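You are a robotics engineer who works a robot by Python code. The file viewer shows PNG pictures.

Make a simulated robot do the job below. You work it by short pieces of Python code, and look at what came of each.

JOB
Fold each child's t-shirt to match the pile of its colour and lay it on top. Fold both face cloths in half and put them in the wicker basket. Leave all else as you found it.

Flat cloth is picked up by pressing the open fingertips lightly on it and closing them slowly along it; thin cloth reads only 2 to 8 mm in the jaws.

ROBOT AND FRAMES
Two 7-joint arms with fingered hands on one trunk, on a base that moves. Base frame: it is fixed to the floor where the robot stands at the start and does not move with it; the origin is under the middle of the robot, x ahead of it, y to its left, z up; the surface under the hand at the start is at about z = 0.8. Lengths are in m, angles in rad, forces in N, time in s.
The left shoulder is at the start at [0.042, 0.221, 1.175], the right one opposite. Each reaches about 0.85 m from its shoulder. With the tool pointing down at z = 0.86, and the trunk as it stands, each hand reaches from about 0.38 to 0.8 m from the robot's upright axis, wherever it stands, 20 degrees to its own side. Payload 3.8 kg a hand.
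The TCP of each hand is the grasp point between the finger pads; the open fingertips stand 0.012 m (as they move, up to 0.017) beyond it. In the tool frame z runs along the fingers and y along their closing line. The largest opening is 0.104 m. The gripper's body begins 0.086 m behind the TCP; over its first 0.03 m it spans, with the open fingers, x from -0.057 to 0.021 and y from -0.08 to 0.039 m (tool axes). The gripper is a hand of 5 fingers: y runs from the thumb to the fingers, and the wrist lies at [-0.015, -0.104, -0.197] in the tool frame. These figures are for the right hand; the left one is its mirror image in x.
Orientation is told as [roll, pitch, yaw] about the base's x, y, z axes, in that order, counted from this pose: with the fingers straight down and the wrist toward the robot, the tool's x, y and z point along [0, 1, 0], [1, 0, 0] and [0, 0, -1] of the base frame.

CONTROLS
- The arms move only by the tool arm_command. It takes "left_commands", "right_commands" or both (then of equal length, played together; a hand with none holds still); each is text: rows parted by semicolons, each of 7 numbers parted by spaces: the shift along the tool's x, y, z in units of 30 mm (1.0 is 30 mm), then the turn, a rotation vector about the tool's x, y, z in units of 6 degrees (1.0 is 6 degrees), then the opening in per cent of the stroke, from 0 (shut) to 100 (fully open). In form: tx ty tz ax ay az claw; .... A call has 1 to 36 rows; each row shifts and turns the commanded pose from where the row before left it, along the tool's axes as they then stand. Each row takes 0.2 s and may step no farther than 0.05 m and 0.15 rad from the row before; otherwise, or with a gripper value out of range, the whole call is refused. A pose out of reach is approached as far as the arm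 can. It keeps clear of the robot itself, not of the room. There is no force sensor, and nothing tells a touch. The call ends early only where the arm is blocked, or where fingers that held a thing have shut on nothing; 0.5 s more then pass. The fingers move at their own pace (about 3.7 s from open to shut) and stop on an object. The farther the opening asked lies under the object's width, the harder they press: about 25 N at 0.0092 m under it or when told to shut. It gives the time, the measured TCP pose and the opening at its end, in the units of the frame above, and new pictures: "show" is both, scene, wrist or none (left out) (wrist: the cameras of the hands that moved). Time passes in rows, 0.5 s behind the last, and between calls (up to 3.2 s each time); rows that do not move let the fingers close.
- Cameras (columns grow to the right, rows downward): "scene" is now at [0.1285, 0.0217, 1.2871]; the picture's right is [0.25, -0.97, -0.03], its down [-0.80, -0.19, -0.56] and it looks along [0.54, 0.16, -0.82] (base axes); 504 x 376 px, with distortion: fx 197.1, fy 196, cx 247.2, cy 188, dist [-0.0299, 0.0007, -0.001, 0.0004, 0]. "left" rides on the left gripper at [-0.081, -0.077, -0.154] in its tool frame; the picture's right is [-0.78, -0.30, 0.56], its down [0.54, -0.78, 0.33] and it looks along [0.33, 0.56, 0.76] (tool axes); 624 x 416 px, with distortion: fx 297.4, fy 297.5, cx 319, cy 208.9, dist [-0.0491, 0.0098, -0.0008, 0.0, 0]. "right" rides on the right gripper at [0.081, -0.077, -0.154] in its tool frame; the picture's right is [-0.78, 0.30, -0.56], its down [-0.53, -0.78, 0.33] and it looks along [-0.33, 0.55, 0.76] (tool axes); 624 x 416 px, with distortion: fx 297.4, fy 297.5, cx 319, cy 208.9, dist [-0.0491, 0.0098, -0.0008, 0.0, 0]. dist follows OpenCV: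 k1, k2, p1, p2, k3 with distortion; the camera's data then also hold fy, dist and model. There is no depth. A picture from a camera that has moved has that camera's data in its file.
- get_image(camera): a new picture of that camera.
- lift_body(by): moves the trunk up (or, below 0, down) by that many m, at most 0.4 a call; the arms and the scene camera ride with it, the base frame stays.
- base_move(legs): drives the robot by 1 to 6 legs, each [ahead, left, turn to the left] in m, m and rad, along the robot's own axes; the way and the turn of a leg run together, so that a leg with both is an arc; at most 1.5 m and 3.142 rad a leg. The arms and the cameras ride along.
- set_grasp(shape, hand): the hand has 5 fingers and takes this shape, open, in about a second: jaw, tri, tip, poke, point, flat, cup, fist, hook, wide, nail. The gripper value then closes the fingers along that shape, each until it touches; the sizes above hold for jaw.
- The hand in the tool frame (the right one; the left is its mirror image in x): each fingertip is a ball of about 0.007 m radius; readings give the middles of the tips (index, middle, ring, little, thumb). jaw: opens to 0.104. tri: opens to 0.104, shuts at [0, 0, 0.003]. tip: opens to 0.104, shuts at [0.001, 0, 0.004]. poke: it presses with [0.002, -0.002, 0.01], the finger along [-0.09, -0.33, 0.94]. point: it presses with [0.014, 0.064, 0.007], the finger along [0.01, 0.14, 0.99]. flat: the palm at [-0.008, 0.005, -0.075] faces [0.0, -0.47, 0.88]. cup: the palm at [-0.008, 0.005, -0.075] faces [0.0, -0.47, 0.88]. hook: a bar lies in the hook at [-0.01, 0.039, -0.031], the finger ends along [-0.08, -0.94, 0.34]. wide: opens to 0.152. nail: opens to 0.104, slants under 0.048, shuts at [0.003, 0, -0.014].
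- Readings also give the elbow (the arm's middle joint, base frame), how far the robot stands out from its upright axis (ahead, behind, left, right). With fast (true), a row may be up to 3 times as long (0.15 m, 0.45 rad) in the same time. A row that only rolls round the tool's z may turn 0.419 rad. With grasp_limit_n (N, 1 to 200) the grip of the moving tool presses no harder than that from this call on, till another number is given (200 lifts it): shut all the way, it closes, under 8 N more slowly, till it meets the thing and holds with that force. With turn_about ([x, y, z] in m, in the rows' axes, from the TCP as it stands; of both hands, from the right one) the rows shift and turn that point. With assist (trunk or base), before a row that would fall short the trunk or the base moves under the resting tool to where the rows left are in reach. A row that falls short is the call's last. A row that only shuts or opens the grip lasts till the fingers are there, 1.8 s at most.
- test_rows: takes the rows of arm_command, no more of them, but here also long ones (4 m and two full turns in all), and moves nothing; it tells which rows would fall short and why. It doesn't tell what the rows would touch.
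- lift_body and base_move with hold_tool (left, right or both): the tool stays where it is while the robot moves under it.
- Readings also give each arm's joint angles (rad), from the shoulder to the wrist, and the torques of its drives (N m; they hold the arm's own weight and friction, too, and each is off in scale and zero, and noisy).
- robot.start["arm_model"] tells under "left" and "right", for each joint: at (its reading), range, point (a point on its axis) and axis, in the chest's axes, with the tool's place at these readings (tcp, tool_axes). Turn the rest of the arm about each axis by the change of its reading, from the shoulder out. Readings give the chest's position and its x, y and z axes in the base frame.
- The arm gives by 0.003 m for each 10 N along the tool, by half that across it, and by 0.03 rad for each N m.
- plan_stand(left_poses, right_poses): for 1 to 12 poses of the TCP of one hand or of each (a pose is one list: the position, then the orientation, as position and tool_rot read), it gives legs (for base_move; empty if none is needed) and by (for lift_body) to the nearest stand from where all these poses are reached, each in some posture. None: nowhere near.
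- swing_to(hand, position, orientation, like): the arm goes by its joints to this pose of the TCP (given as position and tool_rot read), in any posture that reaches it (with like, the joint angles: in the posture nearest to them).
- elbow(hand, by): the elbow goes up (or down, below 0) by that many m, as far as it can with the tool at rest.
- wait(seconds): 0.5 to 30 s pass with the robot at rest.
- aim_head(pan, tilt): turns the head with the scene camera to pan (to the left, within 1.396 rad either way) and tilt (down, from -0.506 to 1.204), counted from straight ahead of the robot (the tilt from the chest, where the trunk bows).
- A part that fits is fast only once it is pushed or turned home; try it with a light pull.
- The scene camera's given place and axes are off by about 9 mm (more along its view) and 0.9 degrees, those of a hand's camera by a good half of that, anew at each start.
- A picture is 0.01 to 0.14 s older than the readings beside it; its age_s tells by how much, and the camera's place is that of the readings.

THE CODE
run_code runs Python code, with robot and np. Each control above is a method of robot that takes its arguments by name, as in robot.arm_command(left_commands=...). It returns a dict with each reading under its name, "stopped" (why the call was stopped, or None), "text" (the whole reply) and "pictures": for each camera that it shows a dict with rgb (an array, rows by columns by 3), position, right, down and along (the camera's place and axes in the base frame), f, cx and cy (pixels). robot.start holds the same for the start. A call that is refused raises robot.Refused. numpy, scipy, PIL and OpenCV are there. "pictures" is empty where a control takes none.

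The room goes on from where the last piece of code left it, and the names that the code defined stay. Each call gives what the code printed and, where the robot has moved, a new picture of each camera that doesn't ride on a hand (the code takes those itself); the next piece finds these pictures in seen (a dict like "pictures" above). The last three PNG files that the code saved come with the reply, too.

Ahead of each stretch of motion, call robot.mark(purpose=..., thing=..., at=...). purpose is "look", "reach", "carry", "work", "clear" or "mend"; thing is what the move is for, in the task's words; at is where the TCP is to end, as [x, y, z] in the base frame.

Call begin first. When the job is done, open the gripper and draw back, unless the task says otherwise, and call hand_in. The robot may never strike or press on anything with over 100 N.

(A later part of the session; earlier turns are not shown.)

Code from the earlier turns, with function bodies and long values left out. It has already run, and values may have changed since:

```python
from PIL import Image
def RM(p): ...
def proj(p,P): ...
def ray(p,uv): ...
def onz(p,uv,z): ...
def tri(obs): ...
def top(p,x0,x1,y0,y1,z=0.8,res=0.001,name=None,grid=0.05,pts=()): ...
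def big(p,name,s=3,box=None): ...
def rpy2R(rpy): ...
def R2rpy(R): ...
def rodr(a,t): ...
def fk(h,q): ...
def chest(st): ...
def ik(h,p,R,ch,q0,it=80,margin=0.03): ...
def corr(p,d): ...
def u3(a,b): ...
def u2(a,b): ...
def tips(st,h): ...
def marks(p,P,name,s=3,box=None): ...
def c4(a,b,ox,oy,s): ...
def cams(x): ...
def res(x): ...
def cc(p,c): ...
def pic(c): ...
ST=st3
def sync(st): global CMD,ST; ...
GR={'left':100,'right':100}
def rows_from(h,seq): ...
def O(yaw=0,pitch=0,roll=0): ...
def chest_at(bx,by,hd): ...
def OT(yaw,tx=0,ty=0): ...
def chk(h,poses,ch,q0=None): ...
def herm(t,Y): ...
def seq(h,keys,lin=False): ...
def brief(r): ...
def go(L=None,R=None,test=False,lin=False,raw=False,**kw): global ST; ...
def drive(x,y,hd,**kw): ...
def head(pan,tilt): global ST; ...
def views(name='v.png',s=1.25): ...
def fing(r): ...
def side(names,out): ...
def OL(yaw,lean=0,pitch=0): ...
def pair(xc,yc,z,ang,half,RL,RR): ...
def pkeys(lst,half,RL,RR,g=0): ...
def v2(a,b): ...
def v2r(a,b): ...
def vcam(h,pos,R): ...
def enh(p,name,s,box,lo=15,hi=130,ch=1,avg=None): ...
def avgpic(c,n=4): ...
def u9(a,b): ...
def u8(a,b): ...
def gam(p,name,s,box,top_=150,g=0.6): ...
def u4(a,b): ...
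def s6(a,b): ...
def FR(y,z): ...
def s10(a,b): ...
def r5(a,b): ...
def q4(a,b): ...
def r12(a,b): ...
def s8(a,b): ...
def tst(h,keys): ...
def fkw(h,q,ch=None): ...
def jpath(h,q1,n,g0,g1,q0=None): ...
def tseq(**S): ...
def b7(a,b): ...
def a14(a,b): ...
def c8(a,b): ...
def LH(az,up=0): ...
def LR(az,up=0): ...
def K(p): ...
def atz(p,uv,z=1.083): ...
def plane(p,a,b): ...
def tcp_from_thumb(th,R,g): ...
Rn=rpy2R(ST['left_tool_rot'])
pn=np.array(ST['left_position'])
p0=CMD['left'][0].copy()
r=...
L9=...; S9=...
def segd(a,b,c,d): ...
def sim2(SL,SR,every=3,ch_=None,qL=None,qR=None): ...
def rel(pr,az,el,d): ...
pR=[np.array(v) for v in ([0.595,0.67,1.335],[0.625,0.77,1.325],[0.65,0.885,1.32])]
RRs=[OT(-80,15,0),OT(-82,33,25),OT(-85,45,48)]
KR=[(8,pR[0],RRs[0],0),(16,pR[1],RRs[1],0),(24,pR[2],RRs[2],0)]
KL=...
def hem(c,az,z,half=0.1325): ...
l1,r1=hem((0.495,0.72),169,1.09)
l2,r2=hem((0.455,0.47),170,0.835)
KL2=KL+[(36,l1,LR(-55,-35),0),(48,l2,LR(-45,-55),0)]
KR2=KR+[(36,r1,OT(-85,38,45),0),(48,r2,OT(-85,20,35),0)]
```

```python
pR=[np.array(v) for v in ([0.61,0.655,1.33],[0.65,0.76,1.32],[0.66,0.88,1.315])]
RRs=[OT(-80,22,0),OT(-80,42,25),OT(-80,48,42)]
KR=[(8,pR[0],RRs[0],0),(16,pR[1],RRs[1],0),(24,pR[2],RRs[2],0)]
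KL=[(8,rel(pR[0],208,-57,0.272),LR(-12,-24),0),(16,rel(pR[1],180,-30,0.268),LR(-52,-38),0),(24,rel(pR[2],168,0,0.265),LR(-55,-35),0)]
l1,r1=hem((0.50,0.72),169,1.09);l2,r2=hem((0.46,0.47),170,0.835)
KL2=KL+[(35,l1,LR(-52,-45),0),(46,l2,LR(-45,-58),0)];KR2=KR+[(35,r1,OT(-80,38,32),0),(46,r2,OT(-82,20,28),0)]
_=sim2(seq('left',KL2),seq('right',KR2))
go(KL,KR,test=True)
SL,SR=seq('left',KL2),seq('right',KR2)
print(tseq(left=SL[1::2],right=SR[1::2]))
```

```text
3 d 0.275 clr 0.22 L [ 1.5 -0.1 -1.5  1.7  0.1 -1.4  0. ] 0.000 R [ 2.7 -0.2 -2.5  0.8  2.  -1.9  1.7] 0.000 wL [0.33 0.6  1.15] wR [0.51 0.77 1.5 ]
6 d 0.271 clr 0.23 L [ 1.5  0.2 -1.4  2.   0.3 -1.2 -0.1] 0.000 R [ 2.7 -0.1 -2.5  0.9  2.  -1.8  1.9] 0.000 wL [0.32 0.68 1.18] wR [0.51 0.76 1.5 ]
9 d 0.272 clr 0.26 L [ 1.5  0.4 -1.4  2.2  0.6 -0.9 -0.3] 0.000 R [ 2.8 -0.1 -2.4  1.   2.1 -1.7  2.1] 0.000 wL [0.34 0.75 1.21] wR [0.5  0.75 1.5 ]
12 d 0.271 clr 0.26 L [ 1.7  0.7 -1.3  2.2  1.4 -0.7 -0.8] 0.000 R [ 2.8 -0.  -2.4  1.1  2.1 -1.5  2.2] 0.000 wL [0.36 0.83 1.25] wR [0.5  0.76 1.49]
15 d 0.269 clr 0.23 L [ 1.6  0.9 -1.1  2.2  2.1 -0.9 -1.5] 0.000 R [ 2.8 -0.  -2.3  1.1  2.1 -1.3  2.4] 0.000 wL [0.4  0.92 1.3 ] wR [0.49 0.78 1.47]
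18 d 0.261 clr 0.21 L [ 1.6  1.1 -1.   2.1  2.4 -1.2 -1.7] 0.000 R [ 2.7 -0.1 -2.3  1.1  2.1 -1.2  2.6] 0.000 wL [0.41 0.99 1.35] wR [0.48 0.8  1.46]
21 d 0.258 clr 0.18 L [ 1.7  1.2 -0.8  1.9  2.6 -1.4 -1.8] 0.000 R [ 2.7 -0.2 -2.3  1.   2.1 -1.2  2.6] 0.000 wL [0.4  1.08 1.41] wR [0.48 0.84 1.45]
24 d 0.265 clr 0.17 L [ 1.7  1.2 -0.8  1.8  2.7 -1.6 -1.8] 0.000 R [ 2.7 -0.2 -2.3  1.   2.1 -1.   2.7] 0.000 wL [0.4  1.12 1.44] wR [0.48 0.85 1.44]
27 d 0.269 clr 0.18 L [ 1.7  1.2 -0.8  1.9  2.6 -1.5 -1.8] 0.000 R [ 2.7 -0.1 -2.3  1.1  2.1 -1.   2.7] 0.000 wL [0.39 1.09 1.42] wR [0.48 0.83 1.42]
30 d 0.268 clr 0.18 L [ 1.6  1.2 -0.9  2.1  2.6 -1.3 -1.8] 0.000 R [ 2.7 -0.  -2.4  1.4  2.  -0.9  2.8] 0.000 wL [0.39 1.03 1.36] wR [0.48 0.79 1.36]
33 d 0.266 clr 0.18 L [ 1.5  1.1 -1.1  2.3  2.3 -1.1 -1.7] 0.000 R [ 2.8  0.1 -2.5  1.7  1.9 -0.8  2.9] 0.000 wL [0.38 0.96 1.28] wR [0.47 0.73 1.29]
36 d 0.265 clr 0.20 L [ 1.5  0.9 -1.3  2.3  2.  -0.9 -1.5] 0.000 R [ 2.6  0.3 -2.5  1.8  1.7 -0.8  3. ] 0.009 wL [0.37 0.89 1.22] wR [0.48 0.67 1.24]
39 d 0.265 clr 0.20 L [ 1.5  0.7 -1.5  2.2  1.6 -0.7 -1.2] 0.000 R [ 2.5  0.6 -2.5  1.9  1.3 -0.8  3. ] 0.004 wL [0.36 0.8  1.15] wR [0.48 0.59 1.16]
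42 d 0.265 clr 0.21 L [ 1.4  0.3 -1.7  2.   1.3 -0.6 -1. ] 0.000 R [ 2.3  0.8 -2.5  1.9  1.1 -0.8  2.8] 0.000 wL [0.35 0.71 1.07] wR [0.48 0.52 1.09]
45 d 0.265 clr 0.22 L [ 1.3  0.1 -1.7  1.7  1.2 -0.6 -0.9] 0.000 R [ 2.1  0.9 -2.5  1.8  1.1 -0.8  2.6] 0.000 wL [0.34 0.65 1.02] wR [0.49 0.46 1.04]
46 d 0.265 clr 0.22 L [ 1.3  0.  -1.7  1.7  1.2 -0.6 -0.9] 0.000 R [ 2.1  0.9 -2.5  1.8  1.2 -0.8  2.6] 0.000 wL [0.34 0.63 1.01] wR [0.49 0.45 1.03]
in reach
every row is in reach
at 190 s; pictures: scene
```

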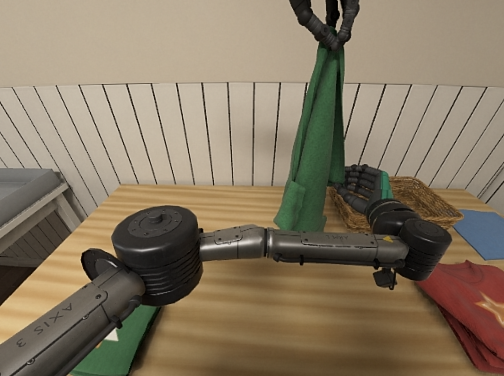

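```python
pR[2]=np.array([0.66,0.88,1.325]);pR[1]=np.array([0.65,0.76,1.33]);pR[0]=np.array([0.61,0.655,1.338])
KR=[(8,pR[0],RRs[0],0),(16,pR[1],RRs[1],0),(25,pR[2],RRs[2],0)]
KL=[(8,rel(pR[0],208,-57,0.274),LR(-12,-24),0),(16,rel(pR[1],180,-30,0.27),LR(-52,-38),0),(25,rel(pR[2],169,0,0.267),LR(-55,-35),0)]
robot.mark(purpose='work',thing="green child's t-shirt (spread by the hem)",at=[0.40,0.93,1.325])
r=go(KL,KR)
if r:
    S10=pic('scene');L10,R10=views();gam(S10,'a.png',2.5,(0,0,400,376),170,0.75)
```

```text
t 195.6 stopped: None chest z 1.1794
  left [0.3987 0.931  1.3267] err mm [0.8 0.1 1.7] rot err [ 0.005  0.001 -0.001] gap 0.0 tipz [1.3132 1.3261 1.342  1.3189] elbow [0.2222, 1.2341, 1.2008]
  right [0.6589 0.8811 1.3257] err mm [-1.1  1.1  0.7] rot err [-0.002  0.001  0.001] gap 0.0007 tipz [1.3209 1.3019 1.2982 1.3095] elbow [0.3069, 0.5832, 1.357]
at 196 s; pictures: scene, v.png, a.png
```

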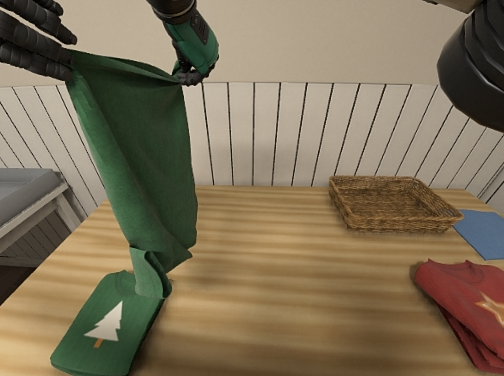

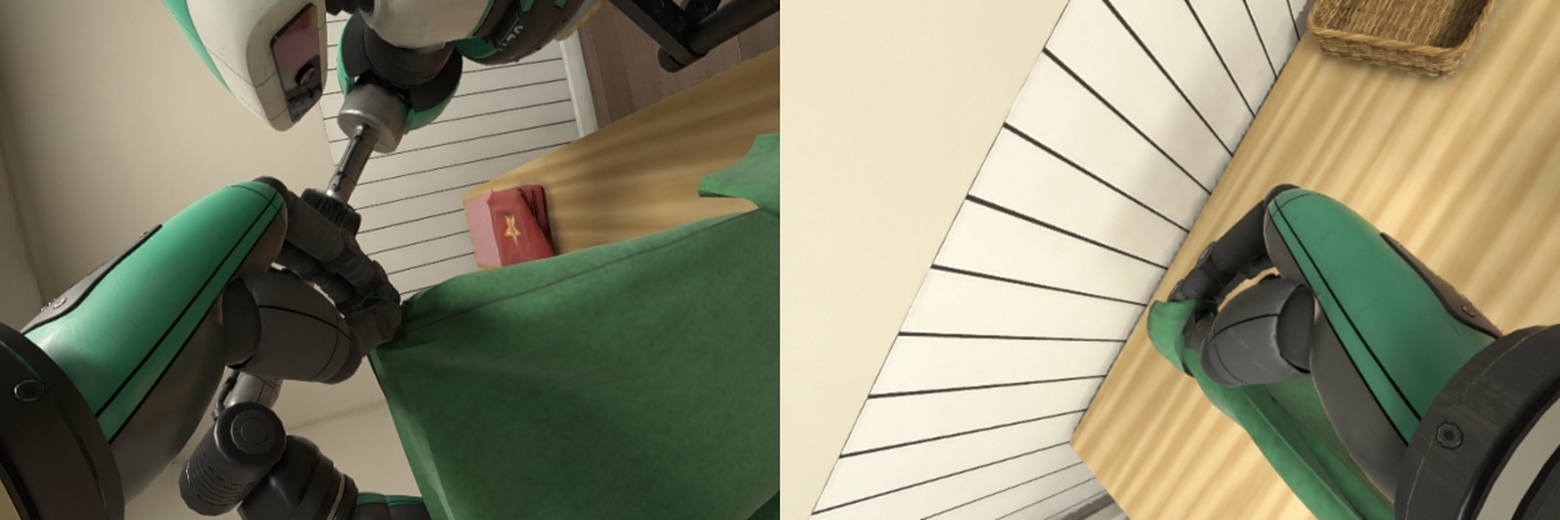

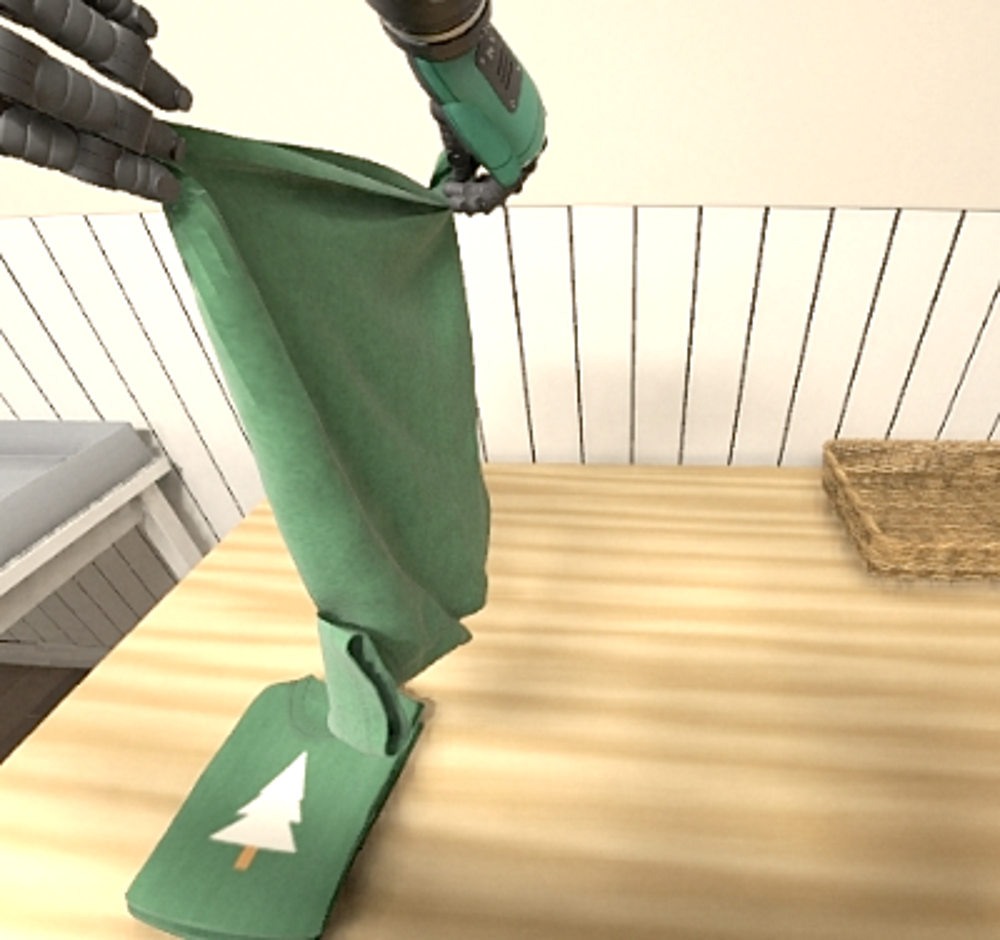

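```python
l0,r0=hem((0.527,0.893),169,1.272,0.1335);l1,r1=hem((0.497,0.705),170,1.09,0.1335);l2,r2=hem((0.46,0.452),171,0.835,0.1335)
KL=[(4,l0,LR(-55,-37),0),(14,l1,LR(-52,-45),0),(28,l2,LR(-45,-58),0)];KR=[(4,r0,OT(-80,46,40),0),(14,r1,OT(-80,38,32),0),(28,r2,OT(-82,15,25),0)]
for h,(p,Rm) in (('left',KL[-1][1:3]),('right',KR[-1][1:3])):
    print(h,np.round((p+np.array(ST[h+'_fingertips'])@Rm.T)[:,2]-0.007,3))
robot.mark(purpose='work',thing="green child's t-shirt (lay flat, print up)",at=[float(v) for v in l2])
r=go(KL,KR)
if r:
    S11=pic('scene');L11,R11=views();top(S11,0.2,0.95,0.25,1.2,z=0.803,res=0.001,name='a.png',grid=0.1)
```

```text
left [0.821 0.831 0.842 0.86  0.828]
right [0.828 0.814 0.82  0.823 0.826]
t 202.2 stopped: None chest z 1.1795
  left [0.3278 0.4743 0.8357] err mm [-0.3  1.4  0.7] rot err [ 0.001  0.001 -0.004] gap 0.0 tipz [0.8216 0.8313 0.8428 0.8285] elbow [0.345, 0.9401, 1.0491]
  right [0.5924 0.432  0.8343] err mm [ 0.5  0.9 -0.7] rot err [-0.001 -0.004 -0.001] gap 0.0007 tipz [0.8273 0.8137 0.8187 0.8256] elbow [0.25, 0.2951, 1.1839]
at 202 s; pictures: scene, v.png, a.png
```

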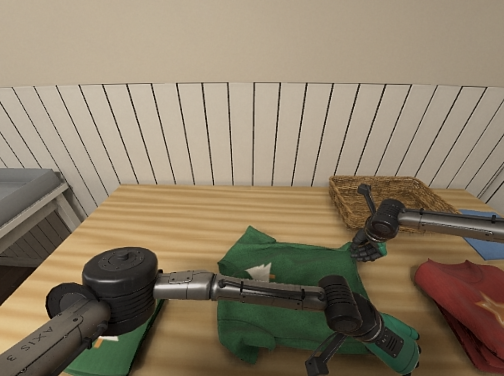

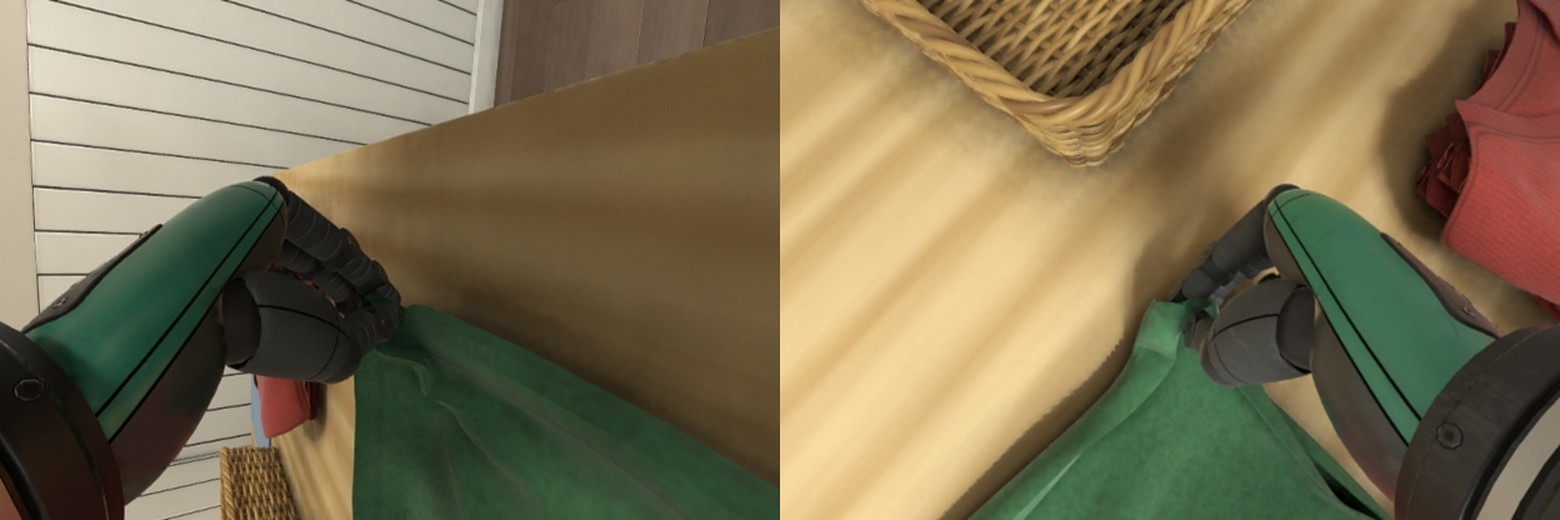

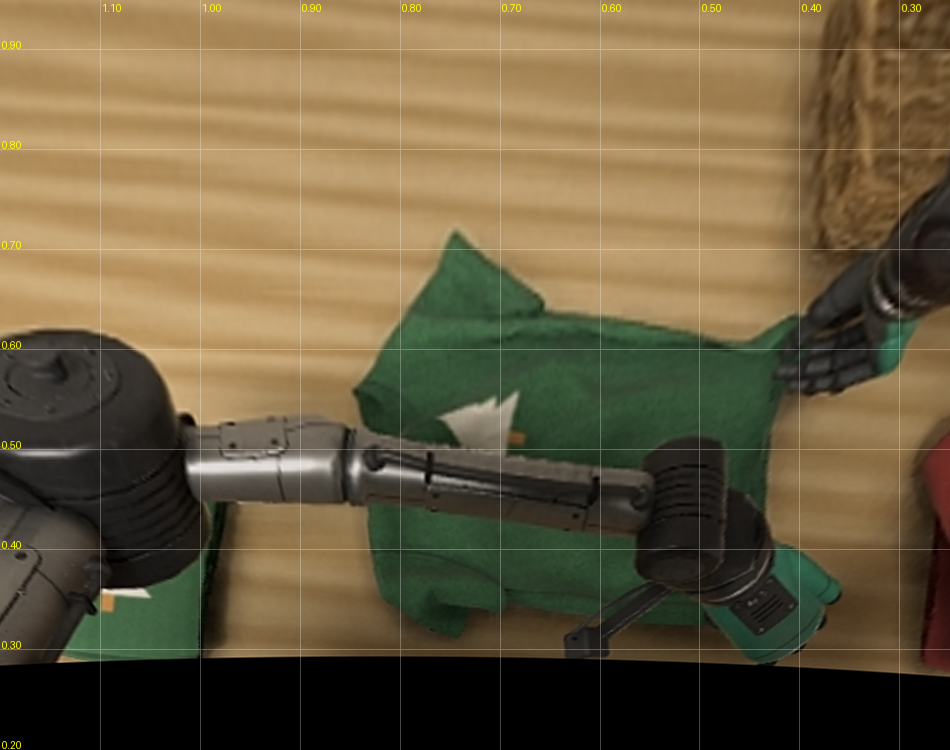

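```python
print(ST['left_joint angles'],ST['right_joint angles'])
pl,pr=CMD['left'][0].copy(),CMD['right'][0].copy()
KL=[(4,pl+[0,0,-0.004],None,22),(8,pl+[-0.012,-0.018,0.022],None,38),(12,pl+[0.02,0.0,0.09],LR(-35,-68),45),(21,[0.46,0.70,0.99],O(-65,-10),55),(30,[0.55,0.90,0.96],O(-10,-8),62)]
KR=[(4,pr+[0,-0.002,-0.002],None,22),(8,pr+[0,-0.028,0.02],None,38),(12,pr+[-0.005,-0.035,0.085],OT(-72,12,15),45),(21,[0.575,0.39,0.97],O(-35,-8),55),(30,[0.56,0.40,0.96],O(8,-8),62)]
_=sim2(seq('left',KL),seq('right',KR))
go(KL,KR,test=True)
```

```text
[1.244, -0.024, -1.682, 1.606, 1.213, -0.672, -0.918] [1.826, 1.038, -2.142, 1.689, 1.162, -1.018, 2.365]
3 d 0.267 clr 0.23 L [ 1.2 -0.  -1.7  1.6  1.2 -0.7 -0.9] 0.000 R [ 1.8  1.  -2.1  1.7  1.2 -1.   2.4] 0.000 wL [0.34 0.61 1.01] wR [0.51 0.44 1.04]
6 d 0.274 clr 0.23 L [ 1.2 -0.1 -1.7  1.6  1.2 -0.7 -0.9] 0.000 R [ 1.8  1.1 -2.1  1.7  1.2 -1.   2.3] 0.000 wL [0.33 0.6  1.01] wR [0.51 0.43 1.05]
9 d 0.278 clr 0.23 L [ 1.3 -0.1 -1.6  1.6  1.2 -0.8 -0.8] 0.000 R [ 1.9  1.1 -2.1  1.7  1.2 -1.1  2.2] 0.000 wL [0.33 0.59 1.05] wR [0.51 0.42 1.07]
12 d 0.251 clr 0.19 L [ 1.4 -0.1 -1.5  1.6  1.3 -0.9 -0.7] 0.000 R [ 2.   1.1 -2.1  1.8  1.1 -1.2  2.1] 0.000 wL [0.36 0.59 1.11] wR [0.5  0.44 1.12]
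15 d 0.241 clr 0.20 L [ 1.4  0.1 -1.4  1.8  1.2 -0.9 -0.3] 0.000 R [ 2.1  1.2 -2.2  1.9  1.  -1.3  1.9] 0.000 wL [0.38 0.66 1.14] wR [0.49 0.44 1.14]
18 d 0.273 clr 0.23 L [ 1.4  0.4 -1.3  2.   1.2 -1.   0. ] 0.000 R [ 2.1  1.2 -2.2  1.9  0.9 -1.3  1.7] 0.000 wL [0.4  0.75 1.16] wR [0.47 0.45 1.15]
21 d 0.331 clr 0.29 L [ 1.3  0.7 -1.2  2.1  1.2 -1.   0.2] 0.000 R [ 2.2  1.2 -2.2  2.   0.8 -1.2  1.5] 0.000 wL [0.42 0.83 1.17] wR [0.46 0.45 1.15]
24 d 0.393 clr 0.38 L [ 1.3  0.9 -1.2  2.2  1.  -1.   0.5] 0.000 R [ 2.2  1.3 -2.2  2.   0.9 -1.   1.3] 0.000 wL [0.41 0.89 1.16] wR [0.44 0.42 1.15]
27 d 0.457 clr 0.46 L [ 1.2  1.  -1.2  2.2  0.9 -1.1  0.7] 0.000 R [ 2.2  1.4 -2.2  2.   1.  -0.9  0.9] 0.000 wL [0.42 0.93 1.15] wR [0.43 0.4  1.14]
30 d 0.500 clr 0.50 L [ 1.2  1.  -1.2  2.2  0.7 -1.2  1. ] 0.000 R [ 2.2  1.5 -2.2  2.   1.2 -0.7  0.5] 0.000 wL [0.42 0.94 1.14] wR [0.43 0.37 1.14]
in reach
at 202 s; pictures: scene
```

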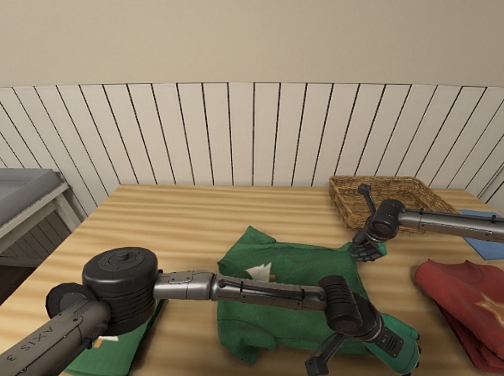

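```python
SL,SR=seq('left',KL),seq('right',KR)
robot.mark(purpose='clear',thing="green child's t-shirt",at=[float(v) for v in SL[11][0]])
r=go(SL[:12],SR[:12],raw=True)
L12,R12=views()
```

```text
t 206.1 stopped: None chest z 1.1788
  left [0.3482 0.4741 0.9253] err mm [0.1 1.2 0.3] rot err [ 0.003  0.    -0.001] gap 0.0459 tipz [0.9113 0.919  0.9291 0.916 ] elbow [0.3601, 0.9218, 1.094]
  right [0.5876 0.3964 0.9199] err mm [ 0.7  0.3 -0.1] rot err [ 0.002 -0.002  0.003] gap 0.0451 tipz [0.9053 0.9005 0.8995 0.9161] elbow [0.223, 0.28, 1.2102]
at 206 s; pictures: scene, v.png
```

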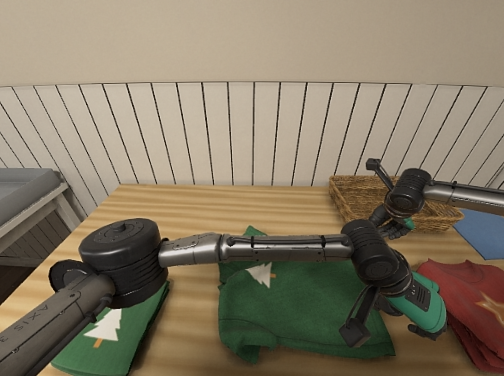

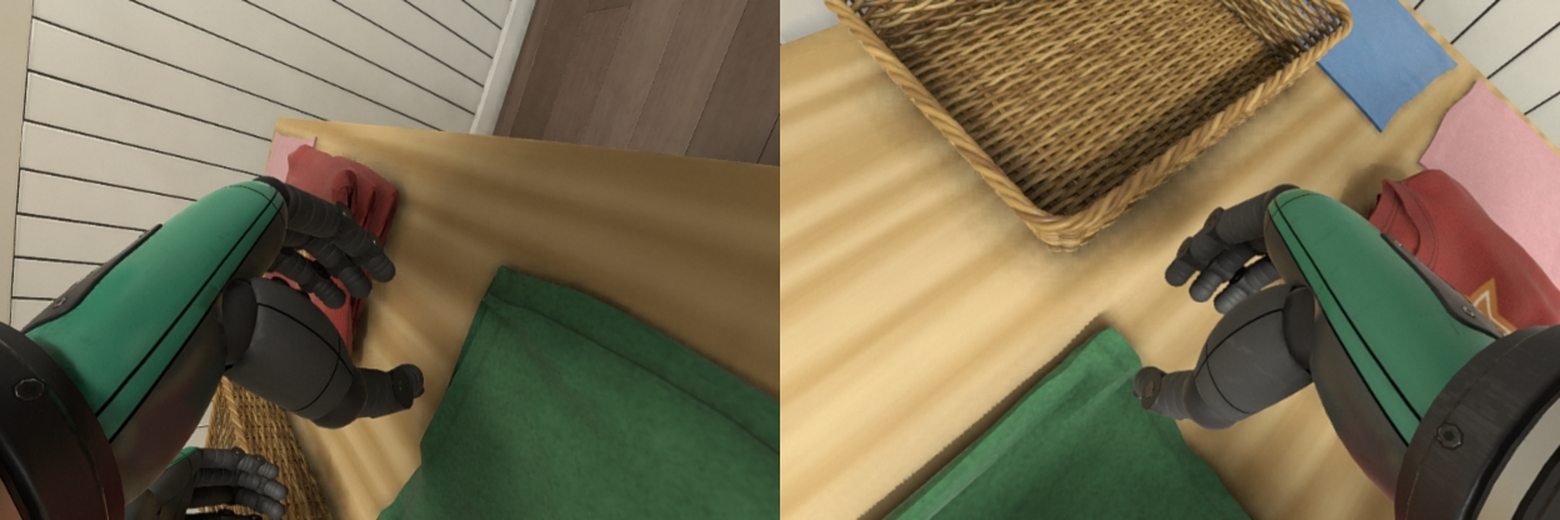

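```python
robot.mark(purpose='reach',thing="green child's t-shirt (far side)",at=[0.55,0.90,0.96])
r=go(SL[12:],SR[12:],raw=True)
if r:
    head(0,0.85);S12=avgpic('scene',4);L12,R12=views()
    top(S12,0.2,0.85,0.3,1.2,z=0.803,res=0.0008,name='a.png',grid=0.1)
    im=Image.open('a.png');a=np.array(im).astype(float);Image.fromarray((np.clip(a/190,0,1)**0.75*255).astype(np.uint8)).save('a.png')
```

```text
t 210.2 stopped: None chest z 1.1805
  left [0.5497 0.9015 0.9622] err mm [-0.3  1.5  2.2] rot err [-0.001 -0.003  0.004] gap 0.064 tipz [0.9565 0.9566 0.9607 0.9467] elbow [0.243, 1.2131, 1.1078]
  right [0.5604 0.4004 0.9601] err mm [0.4 0.4 0.1] rot err [-0.002 -0.006  0.003] gap 0.0648 tipz [0.9551 0.9552 0.9592 0.9443] elbow [0.129, 0.245, 1.1821]
at 211 s; pictures: scene, v.png, a.png
```

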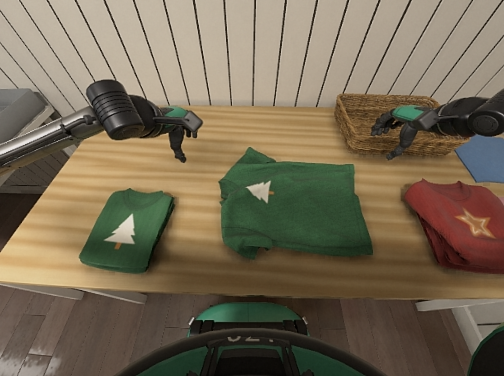

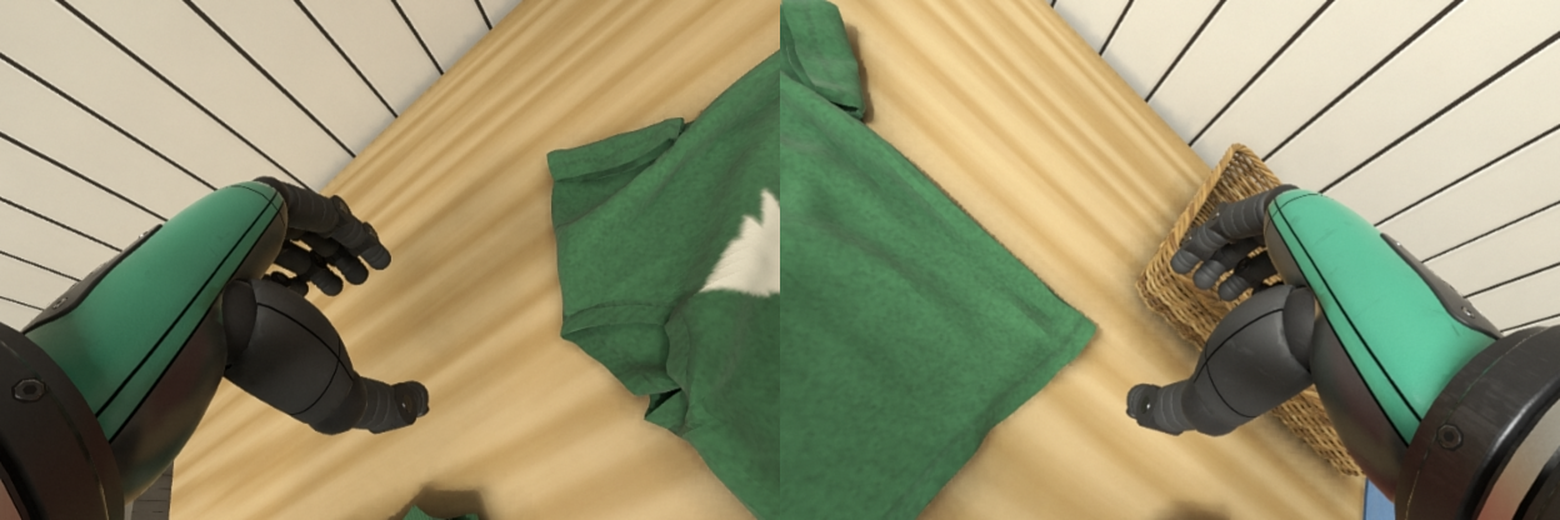

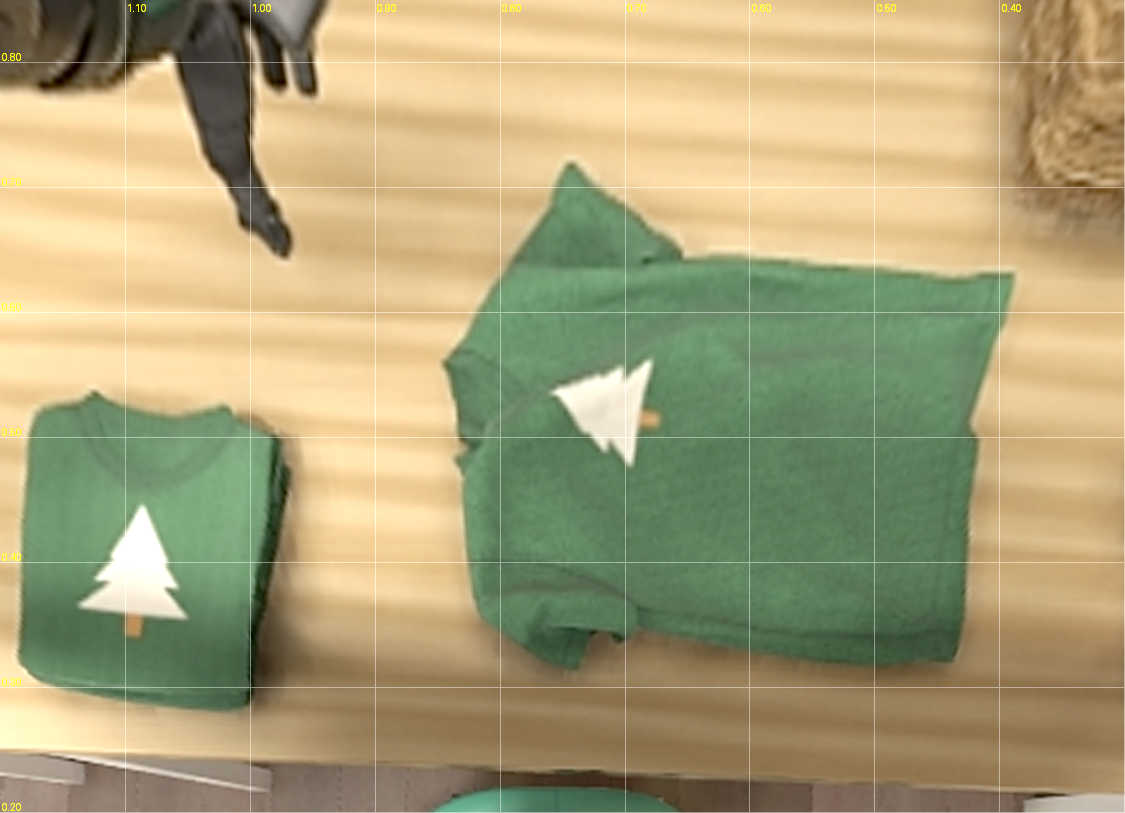

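```python
def topb(p,x0,x1,y0,y1,name,z=0.803,res=0.0006,grid=0.05,t=130,pts=()):
    q=dict(p);q['rgb']=(np.clip(p['rgb'].astype(np.float32)/t,0,1)**0.9*255).astype(np.uint8)
    top(q,x0,x1,y0,y1,z=z,res=res,name=name,grid=grid,pts=pts)
L12=avgpic('left',4);R12=avgpic('right',4)
topb(L12,0.3,0.75,0.6,0.9,'a.png',z=0.806);topb(R12,0.3,0.75,0.35,0.75,'b.png',z=0.806);side(['a.png','b.png'],'c.png')
topb(S12,0.28,0.75,0.35,0.9,'d.png',z=0.806,res=0.0005,t=140)
import os;os.remove('a.png');os.remove('b.png')
```

```text
at 211 s; pictures: c.png, d.png
```

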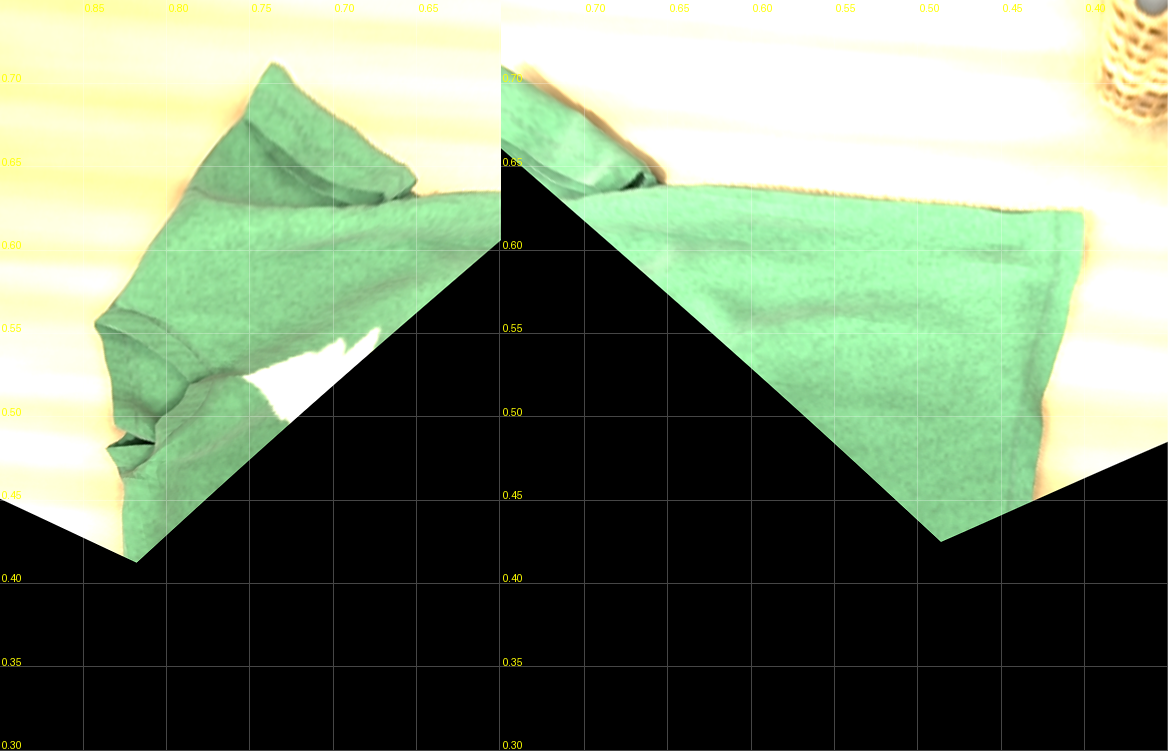

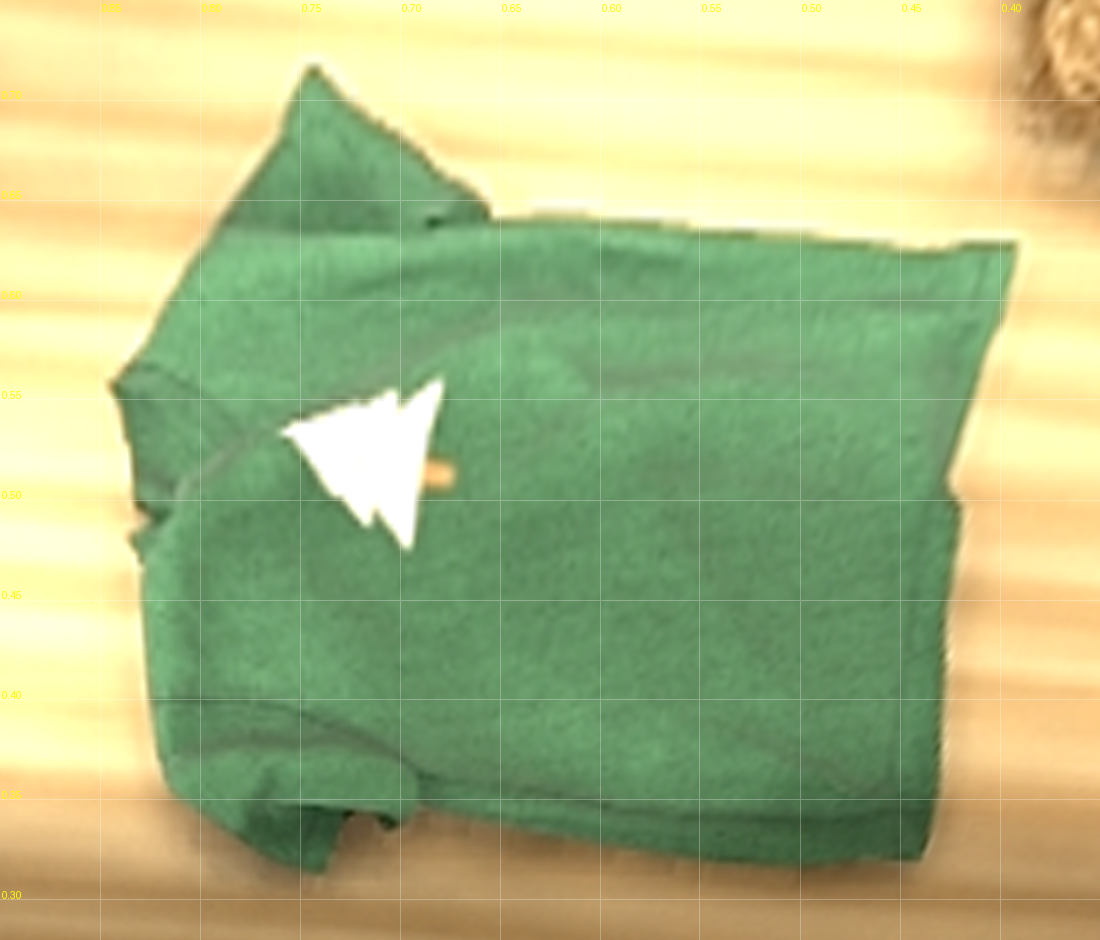

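```python
RA=O(-4,-1);RB=O(-4,-1)
pa=np.array([0.590,0.782,0.811]);pb=np.array([0.583,0.442,0.811])
robot.mark(purpose='reach',thing="green child's t-shirt (far side)",at=[float(v) for v in pa])
r=go([(7,pa+[0,0.005,0.04],RA,60),(10,pa+[0,0,0.008],None,60),(12,pa,None,60)],[(7,pb+[0,0,0.04],RB,60),(10,pb+[0,0,0.008],None,60),(12,pb,None,60)])
if r: fing(r);views()
```

```text
t 214.2 stopped: None chest z 1.1793
  left [0.5891 0.7837 0.8143] err mm [-0.9  1.7  3.3] rot err [-0.002  0.001 -0.   ] gap 0.0625 tipz [0.8038 0.8046 0.8079 0.8042] elbow [0.3171, 1.089, 1.0381]
  right [0.5846 0.4435 0.8169] err mm [1.6 1.5 5.9] rot err [0.    0.003 0.004] gap 0.0633 tipz [0.8064 0.806  0.8109 0.806 ] elbow [0.234, 0.2842, 1.174]
[[-0.0067, 0.038, 0.0042], [0.0109, 0.0382, 0.0033], [0.0281, 0.0393, 0.0], [0.0414, 0.041, -0.0118], [0.0004, -0.0381, 0.0025]]
[[0.0065, 0.0375, 0.004], [-0.0108, 0.0377, 0.0044], [-0.0285, 0.0385, -0.0005], [-0.0427, 0.0392, -0.0113], [-0.0006, -0.0395, 0.0033]]
[16.14, 1.14, 5.12, 1.82, -0.24, 0.18, -0.13]
[8.36, -0.97, 3.49, -0.79, 0.18, -0.25, -0.15]
at 214 s; pictures: scene, v.png
```

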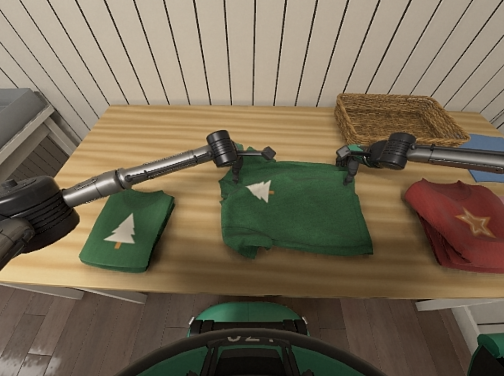

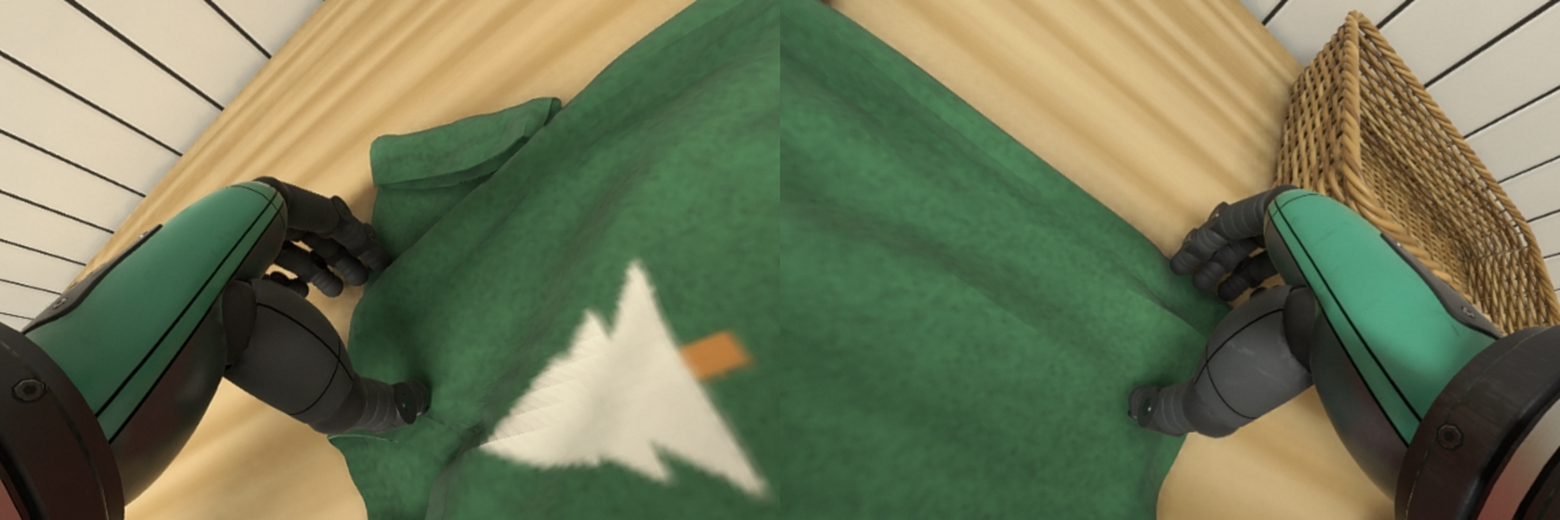

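```python
u=np.array([np.cos(np.radians(-4)),np.sin(np.radians(-4)),0]);v=np.array([-u[1],u[0],0]);Z=np.array([0,0,1.])
pb2=pb+0.002*Z
r=go([(14,pa-0.02*u,None,0),(16,None,None,0)],[(1,pb2,None,56),(14,pb2-0.02*u,None,0),(16,None,None,0)],lin=True)
if r: fing(r);views()
```

```text
t 218.1 stopped: None chest z 1.1792
  left [0.5699 0.784  0.8148] err mm [-0.1  0.6  3.8] rot err [ 0.002 -0.002  0.001] gap 0.0067 tipz [0.8034 0.8046 0.8075 0.8079] elbow [0.3109, 1.0968, 1.0349]
  right [0.566  0.4434 0.8159] err mm [3.  0.  2.9] rot err [-0.001 -0.011  0.002] gap 0.0089 tipz [0.8055 0.8055 0.8101 0.8104] elbow [0.218, 0.2749, 1.1701]
[[-0.0047, 0.0139, 0.0047], [0.0106, 0.0107, 0.0034], [0.0274, 0.0072, 0.0005], [0.0412, 0.008, -0.0122], [-0.0012, -0.0022, -0.0001]]
[[0.008, 0.0142, 0.0038], [-0.0118, 0.0116, 0.0037], [-0.0288, 0.0073, -0.001], [-0.0424, 0.0094, -0.0122], [0.0044, -0.0012, -0.0015]]
[14.98, 1.01, 4.48, 1.58, -0.1, -0.32, -0.14]
[9.28, -1.38, 4.97, 0.19, 0.37, 0.04, -0.09]
at 218 s; pictures: scene, v.png
```

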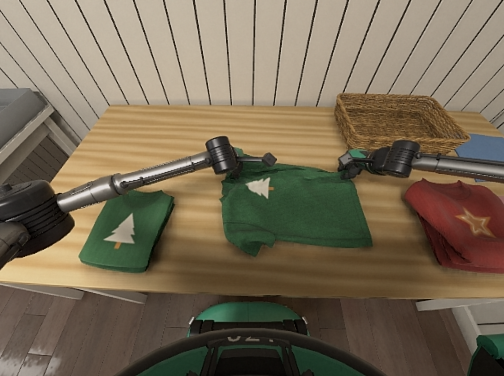

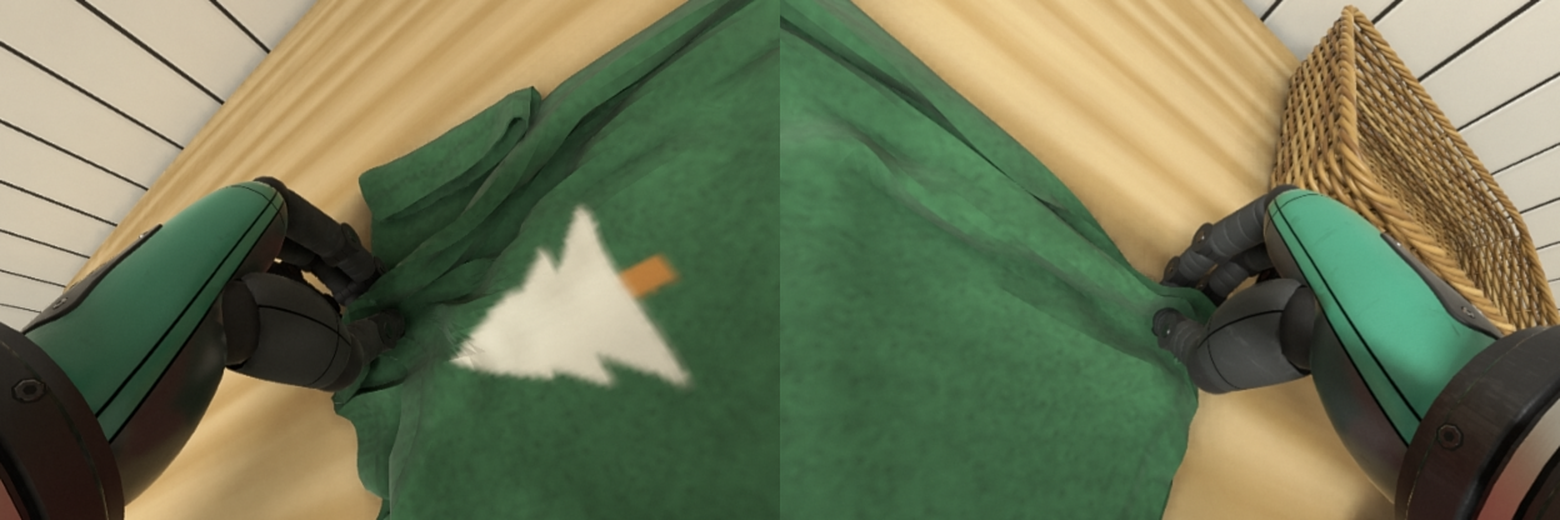

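```python
qa,qb=CMD['left'][0].copy(),CMD['right'][0].copy()
ta=qa-0.125*u+0.005*v;ta[2]=0.955;tb=qb-0.115*u-0.005*v;tb[2]=0.945
robot.mark(purpose='work',thing="green child's t-shirt (fold far side under)",at=[float(x) for x in qa])
r=go([(3,qa-0.014*u+0.028*Z,None,0),(11,ta,None,0)],[(3,qb-0.014*u+0.026*Z,None,0),(11,tb,None,0)])
if r:
    S13=pic('scene');L13,R13=views();gam(S13,'a.png',4,(170,100,420,290),150,0.75)
```

```text
t 221.1 stopped: None chest z 1.18
  left [0.4455 0.798  0.9564] err mm [-0.2  0.9  1.4] rot err [ 0.005  0.001 -0.   ] gap 0.0067 tipz [0.9449 0.9466 0.9491 0.9495] elbow [0.305, 1.137, 1.0719]
  right [0.4486 0.4473 0.9441] err mm [ 0.6  0.9 -0.9] rot err [ 0.004 -0.002  0.006] gap 0.0056 tipz [0.9328 0.9344 0.9369 0.937 ] elbow [0.076, 0.242, 1.1619]
at 221 s; pictures: scene, v.png, a.png
```

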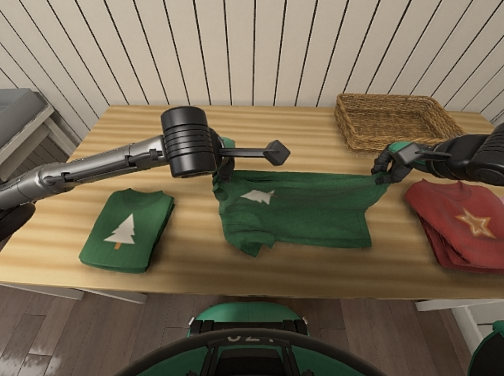

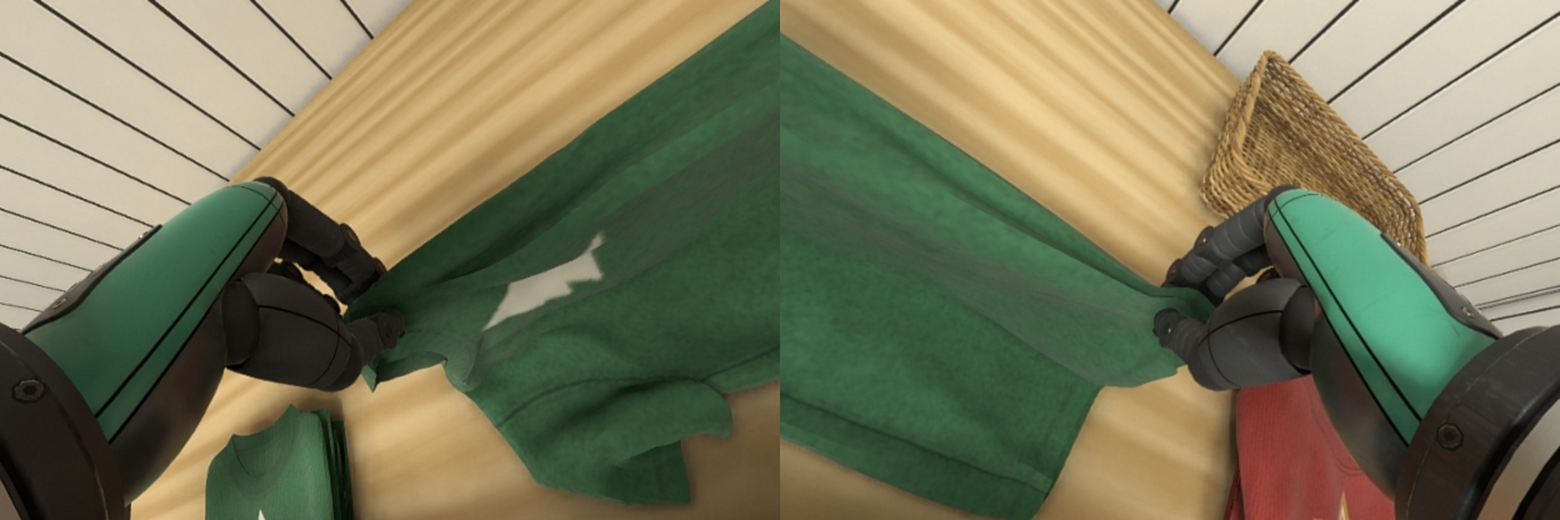

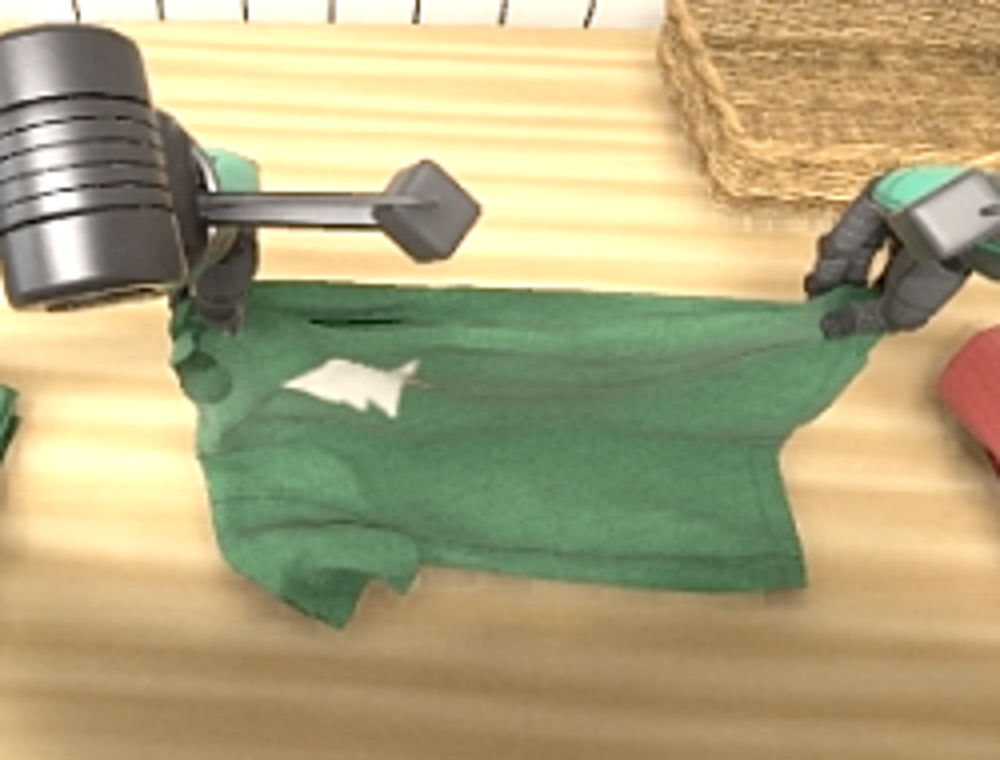

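```python
ea=np.array([0.593,0.787,0.821]);eb=np.array([0.578,0.437,0.821])
ma=ta+0.5*(ea-ta)+0.004*Z;mb=tb+0.5*(eb-tb)+0.004*Z
r=go([(7,ma,None,0),(15,ea,None,0)],[(7,mb,None,0),(15,eb,None,0)])
if r:
    S13=pic('scene');L13,R13=views();topb(S13,0.28,0.75,0.35,0.9,'d.png',z=0.806,res=0.0006,t=140)
```

```text
t 225.3 stopped: None chest z 1.1795
  left [0.5928 0.7883 0.8226] err mm [-0.2  1.3  1.6] rot err [ 0.005  0.003 -0.   ] gap 0.0067 tipz [0.8111 0.8128 0.8153 0.8157] elbow [0.3158, 1.091, 1.0393]
  right [0.5793 0.4382 0.8205] err mm [ 1.3  1.2 -0.5] rot err [-0.002 -0.003  0.002] gap 0.0056 tipz [0.8092 0.8108 0.8135 0.8134] elbow [0.224, 0.2781, 1.172]
at 226 s; pictures: scene, v.png, d.png
```

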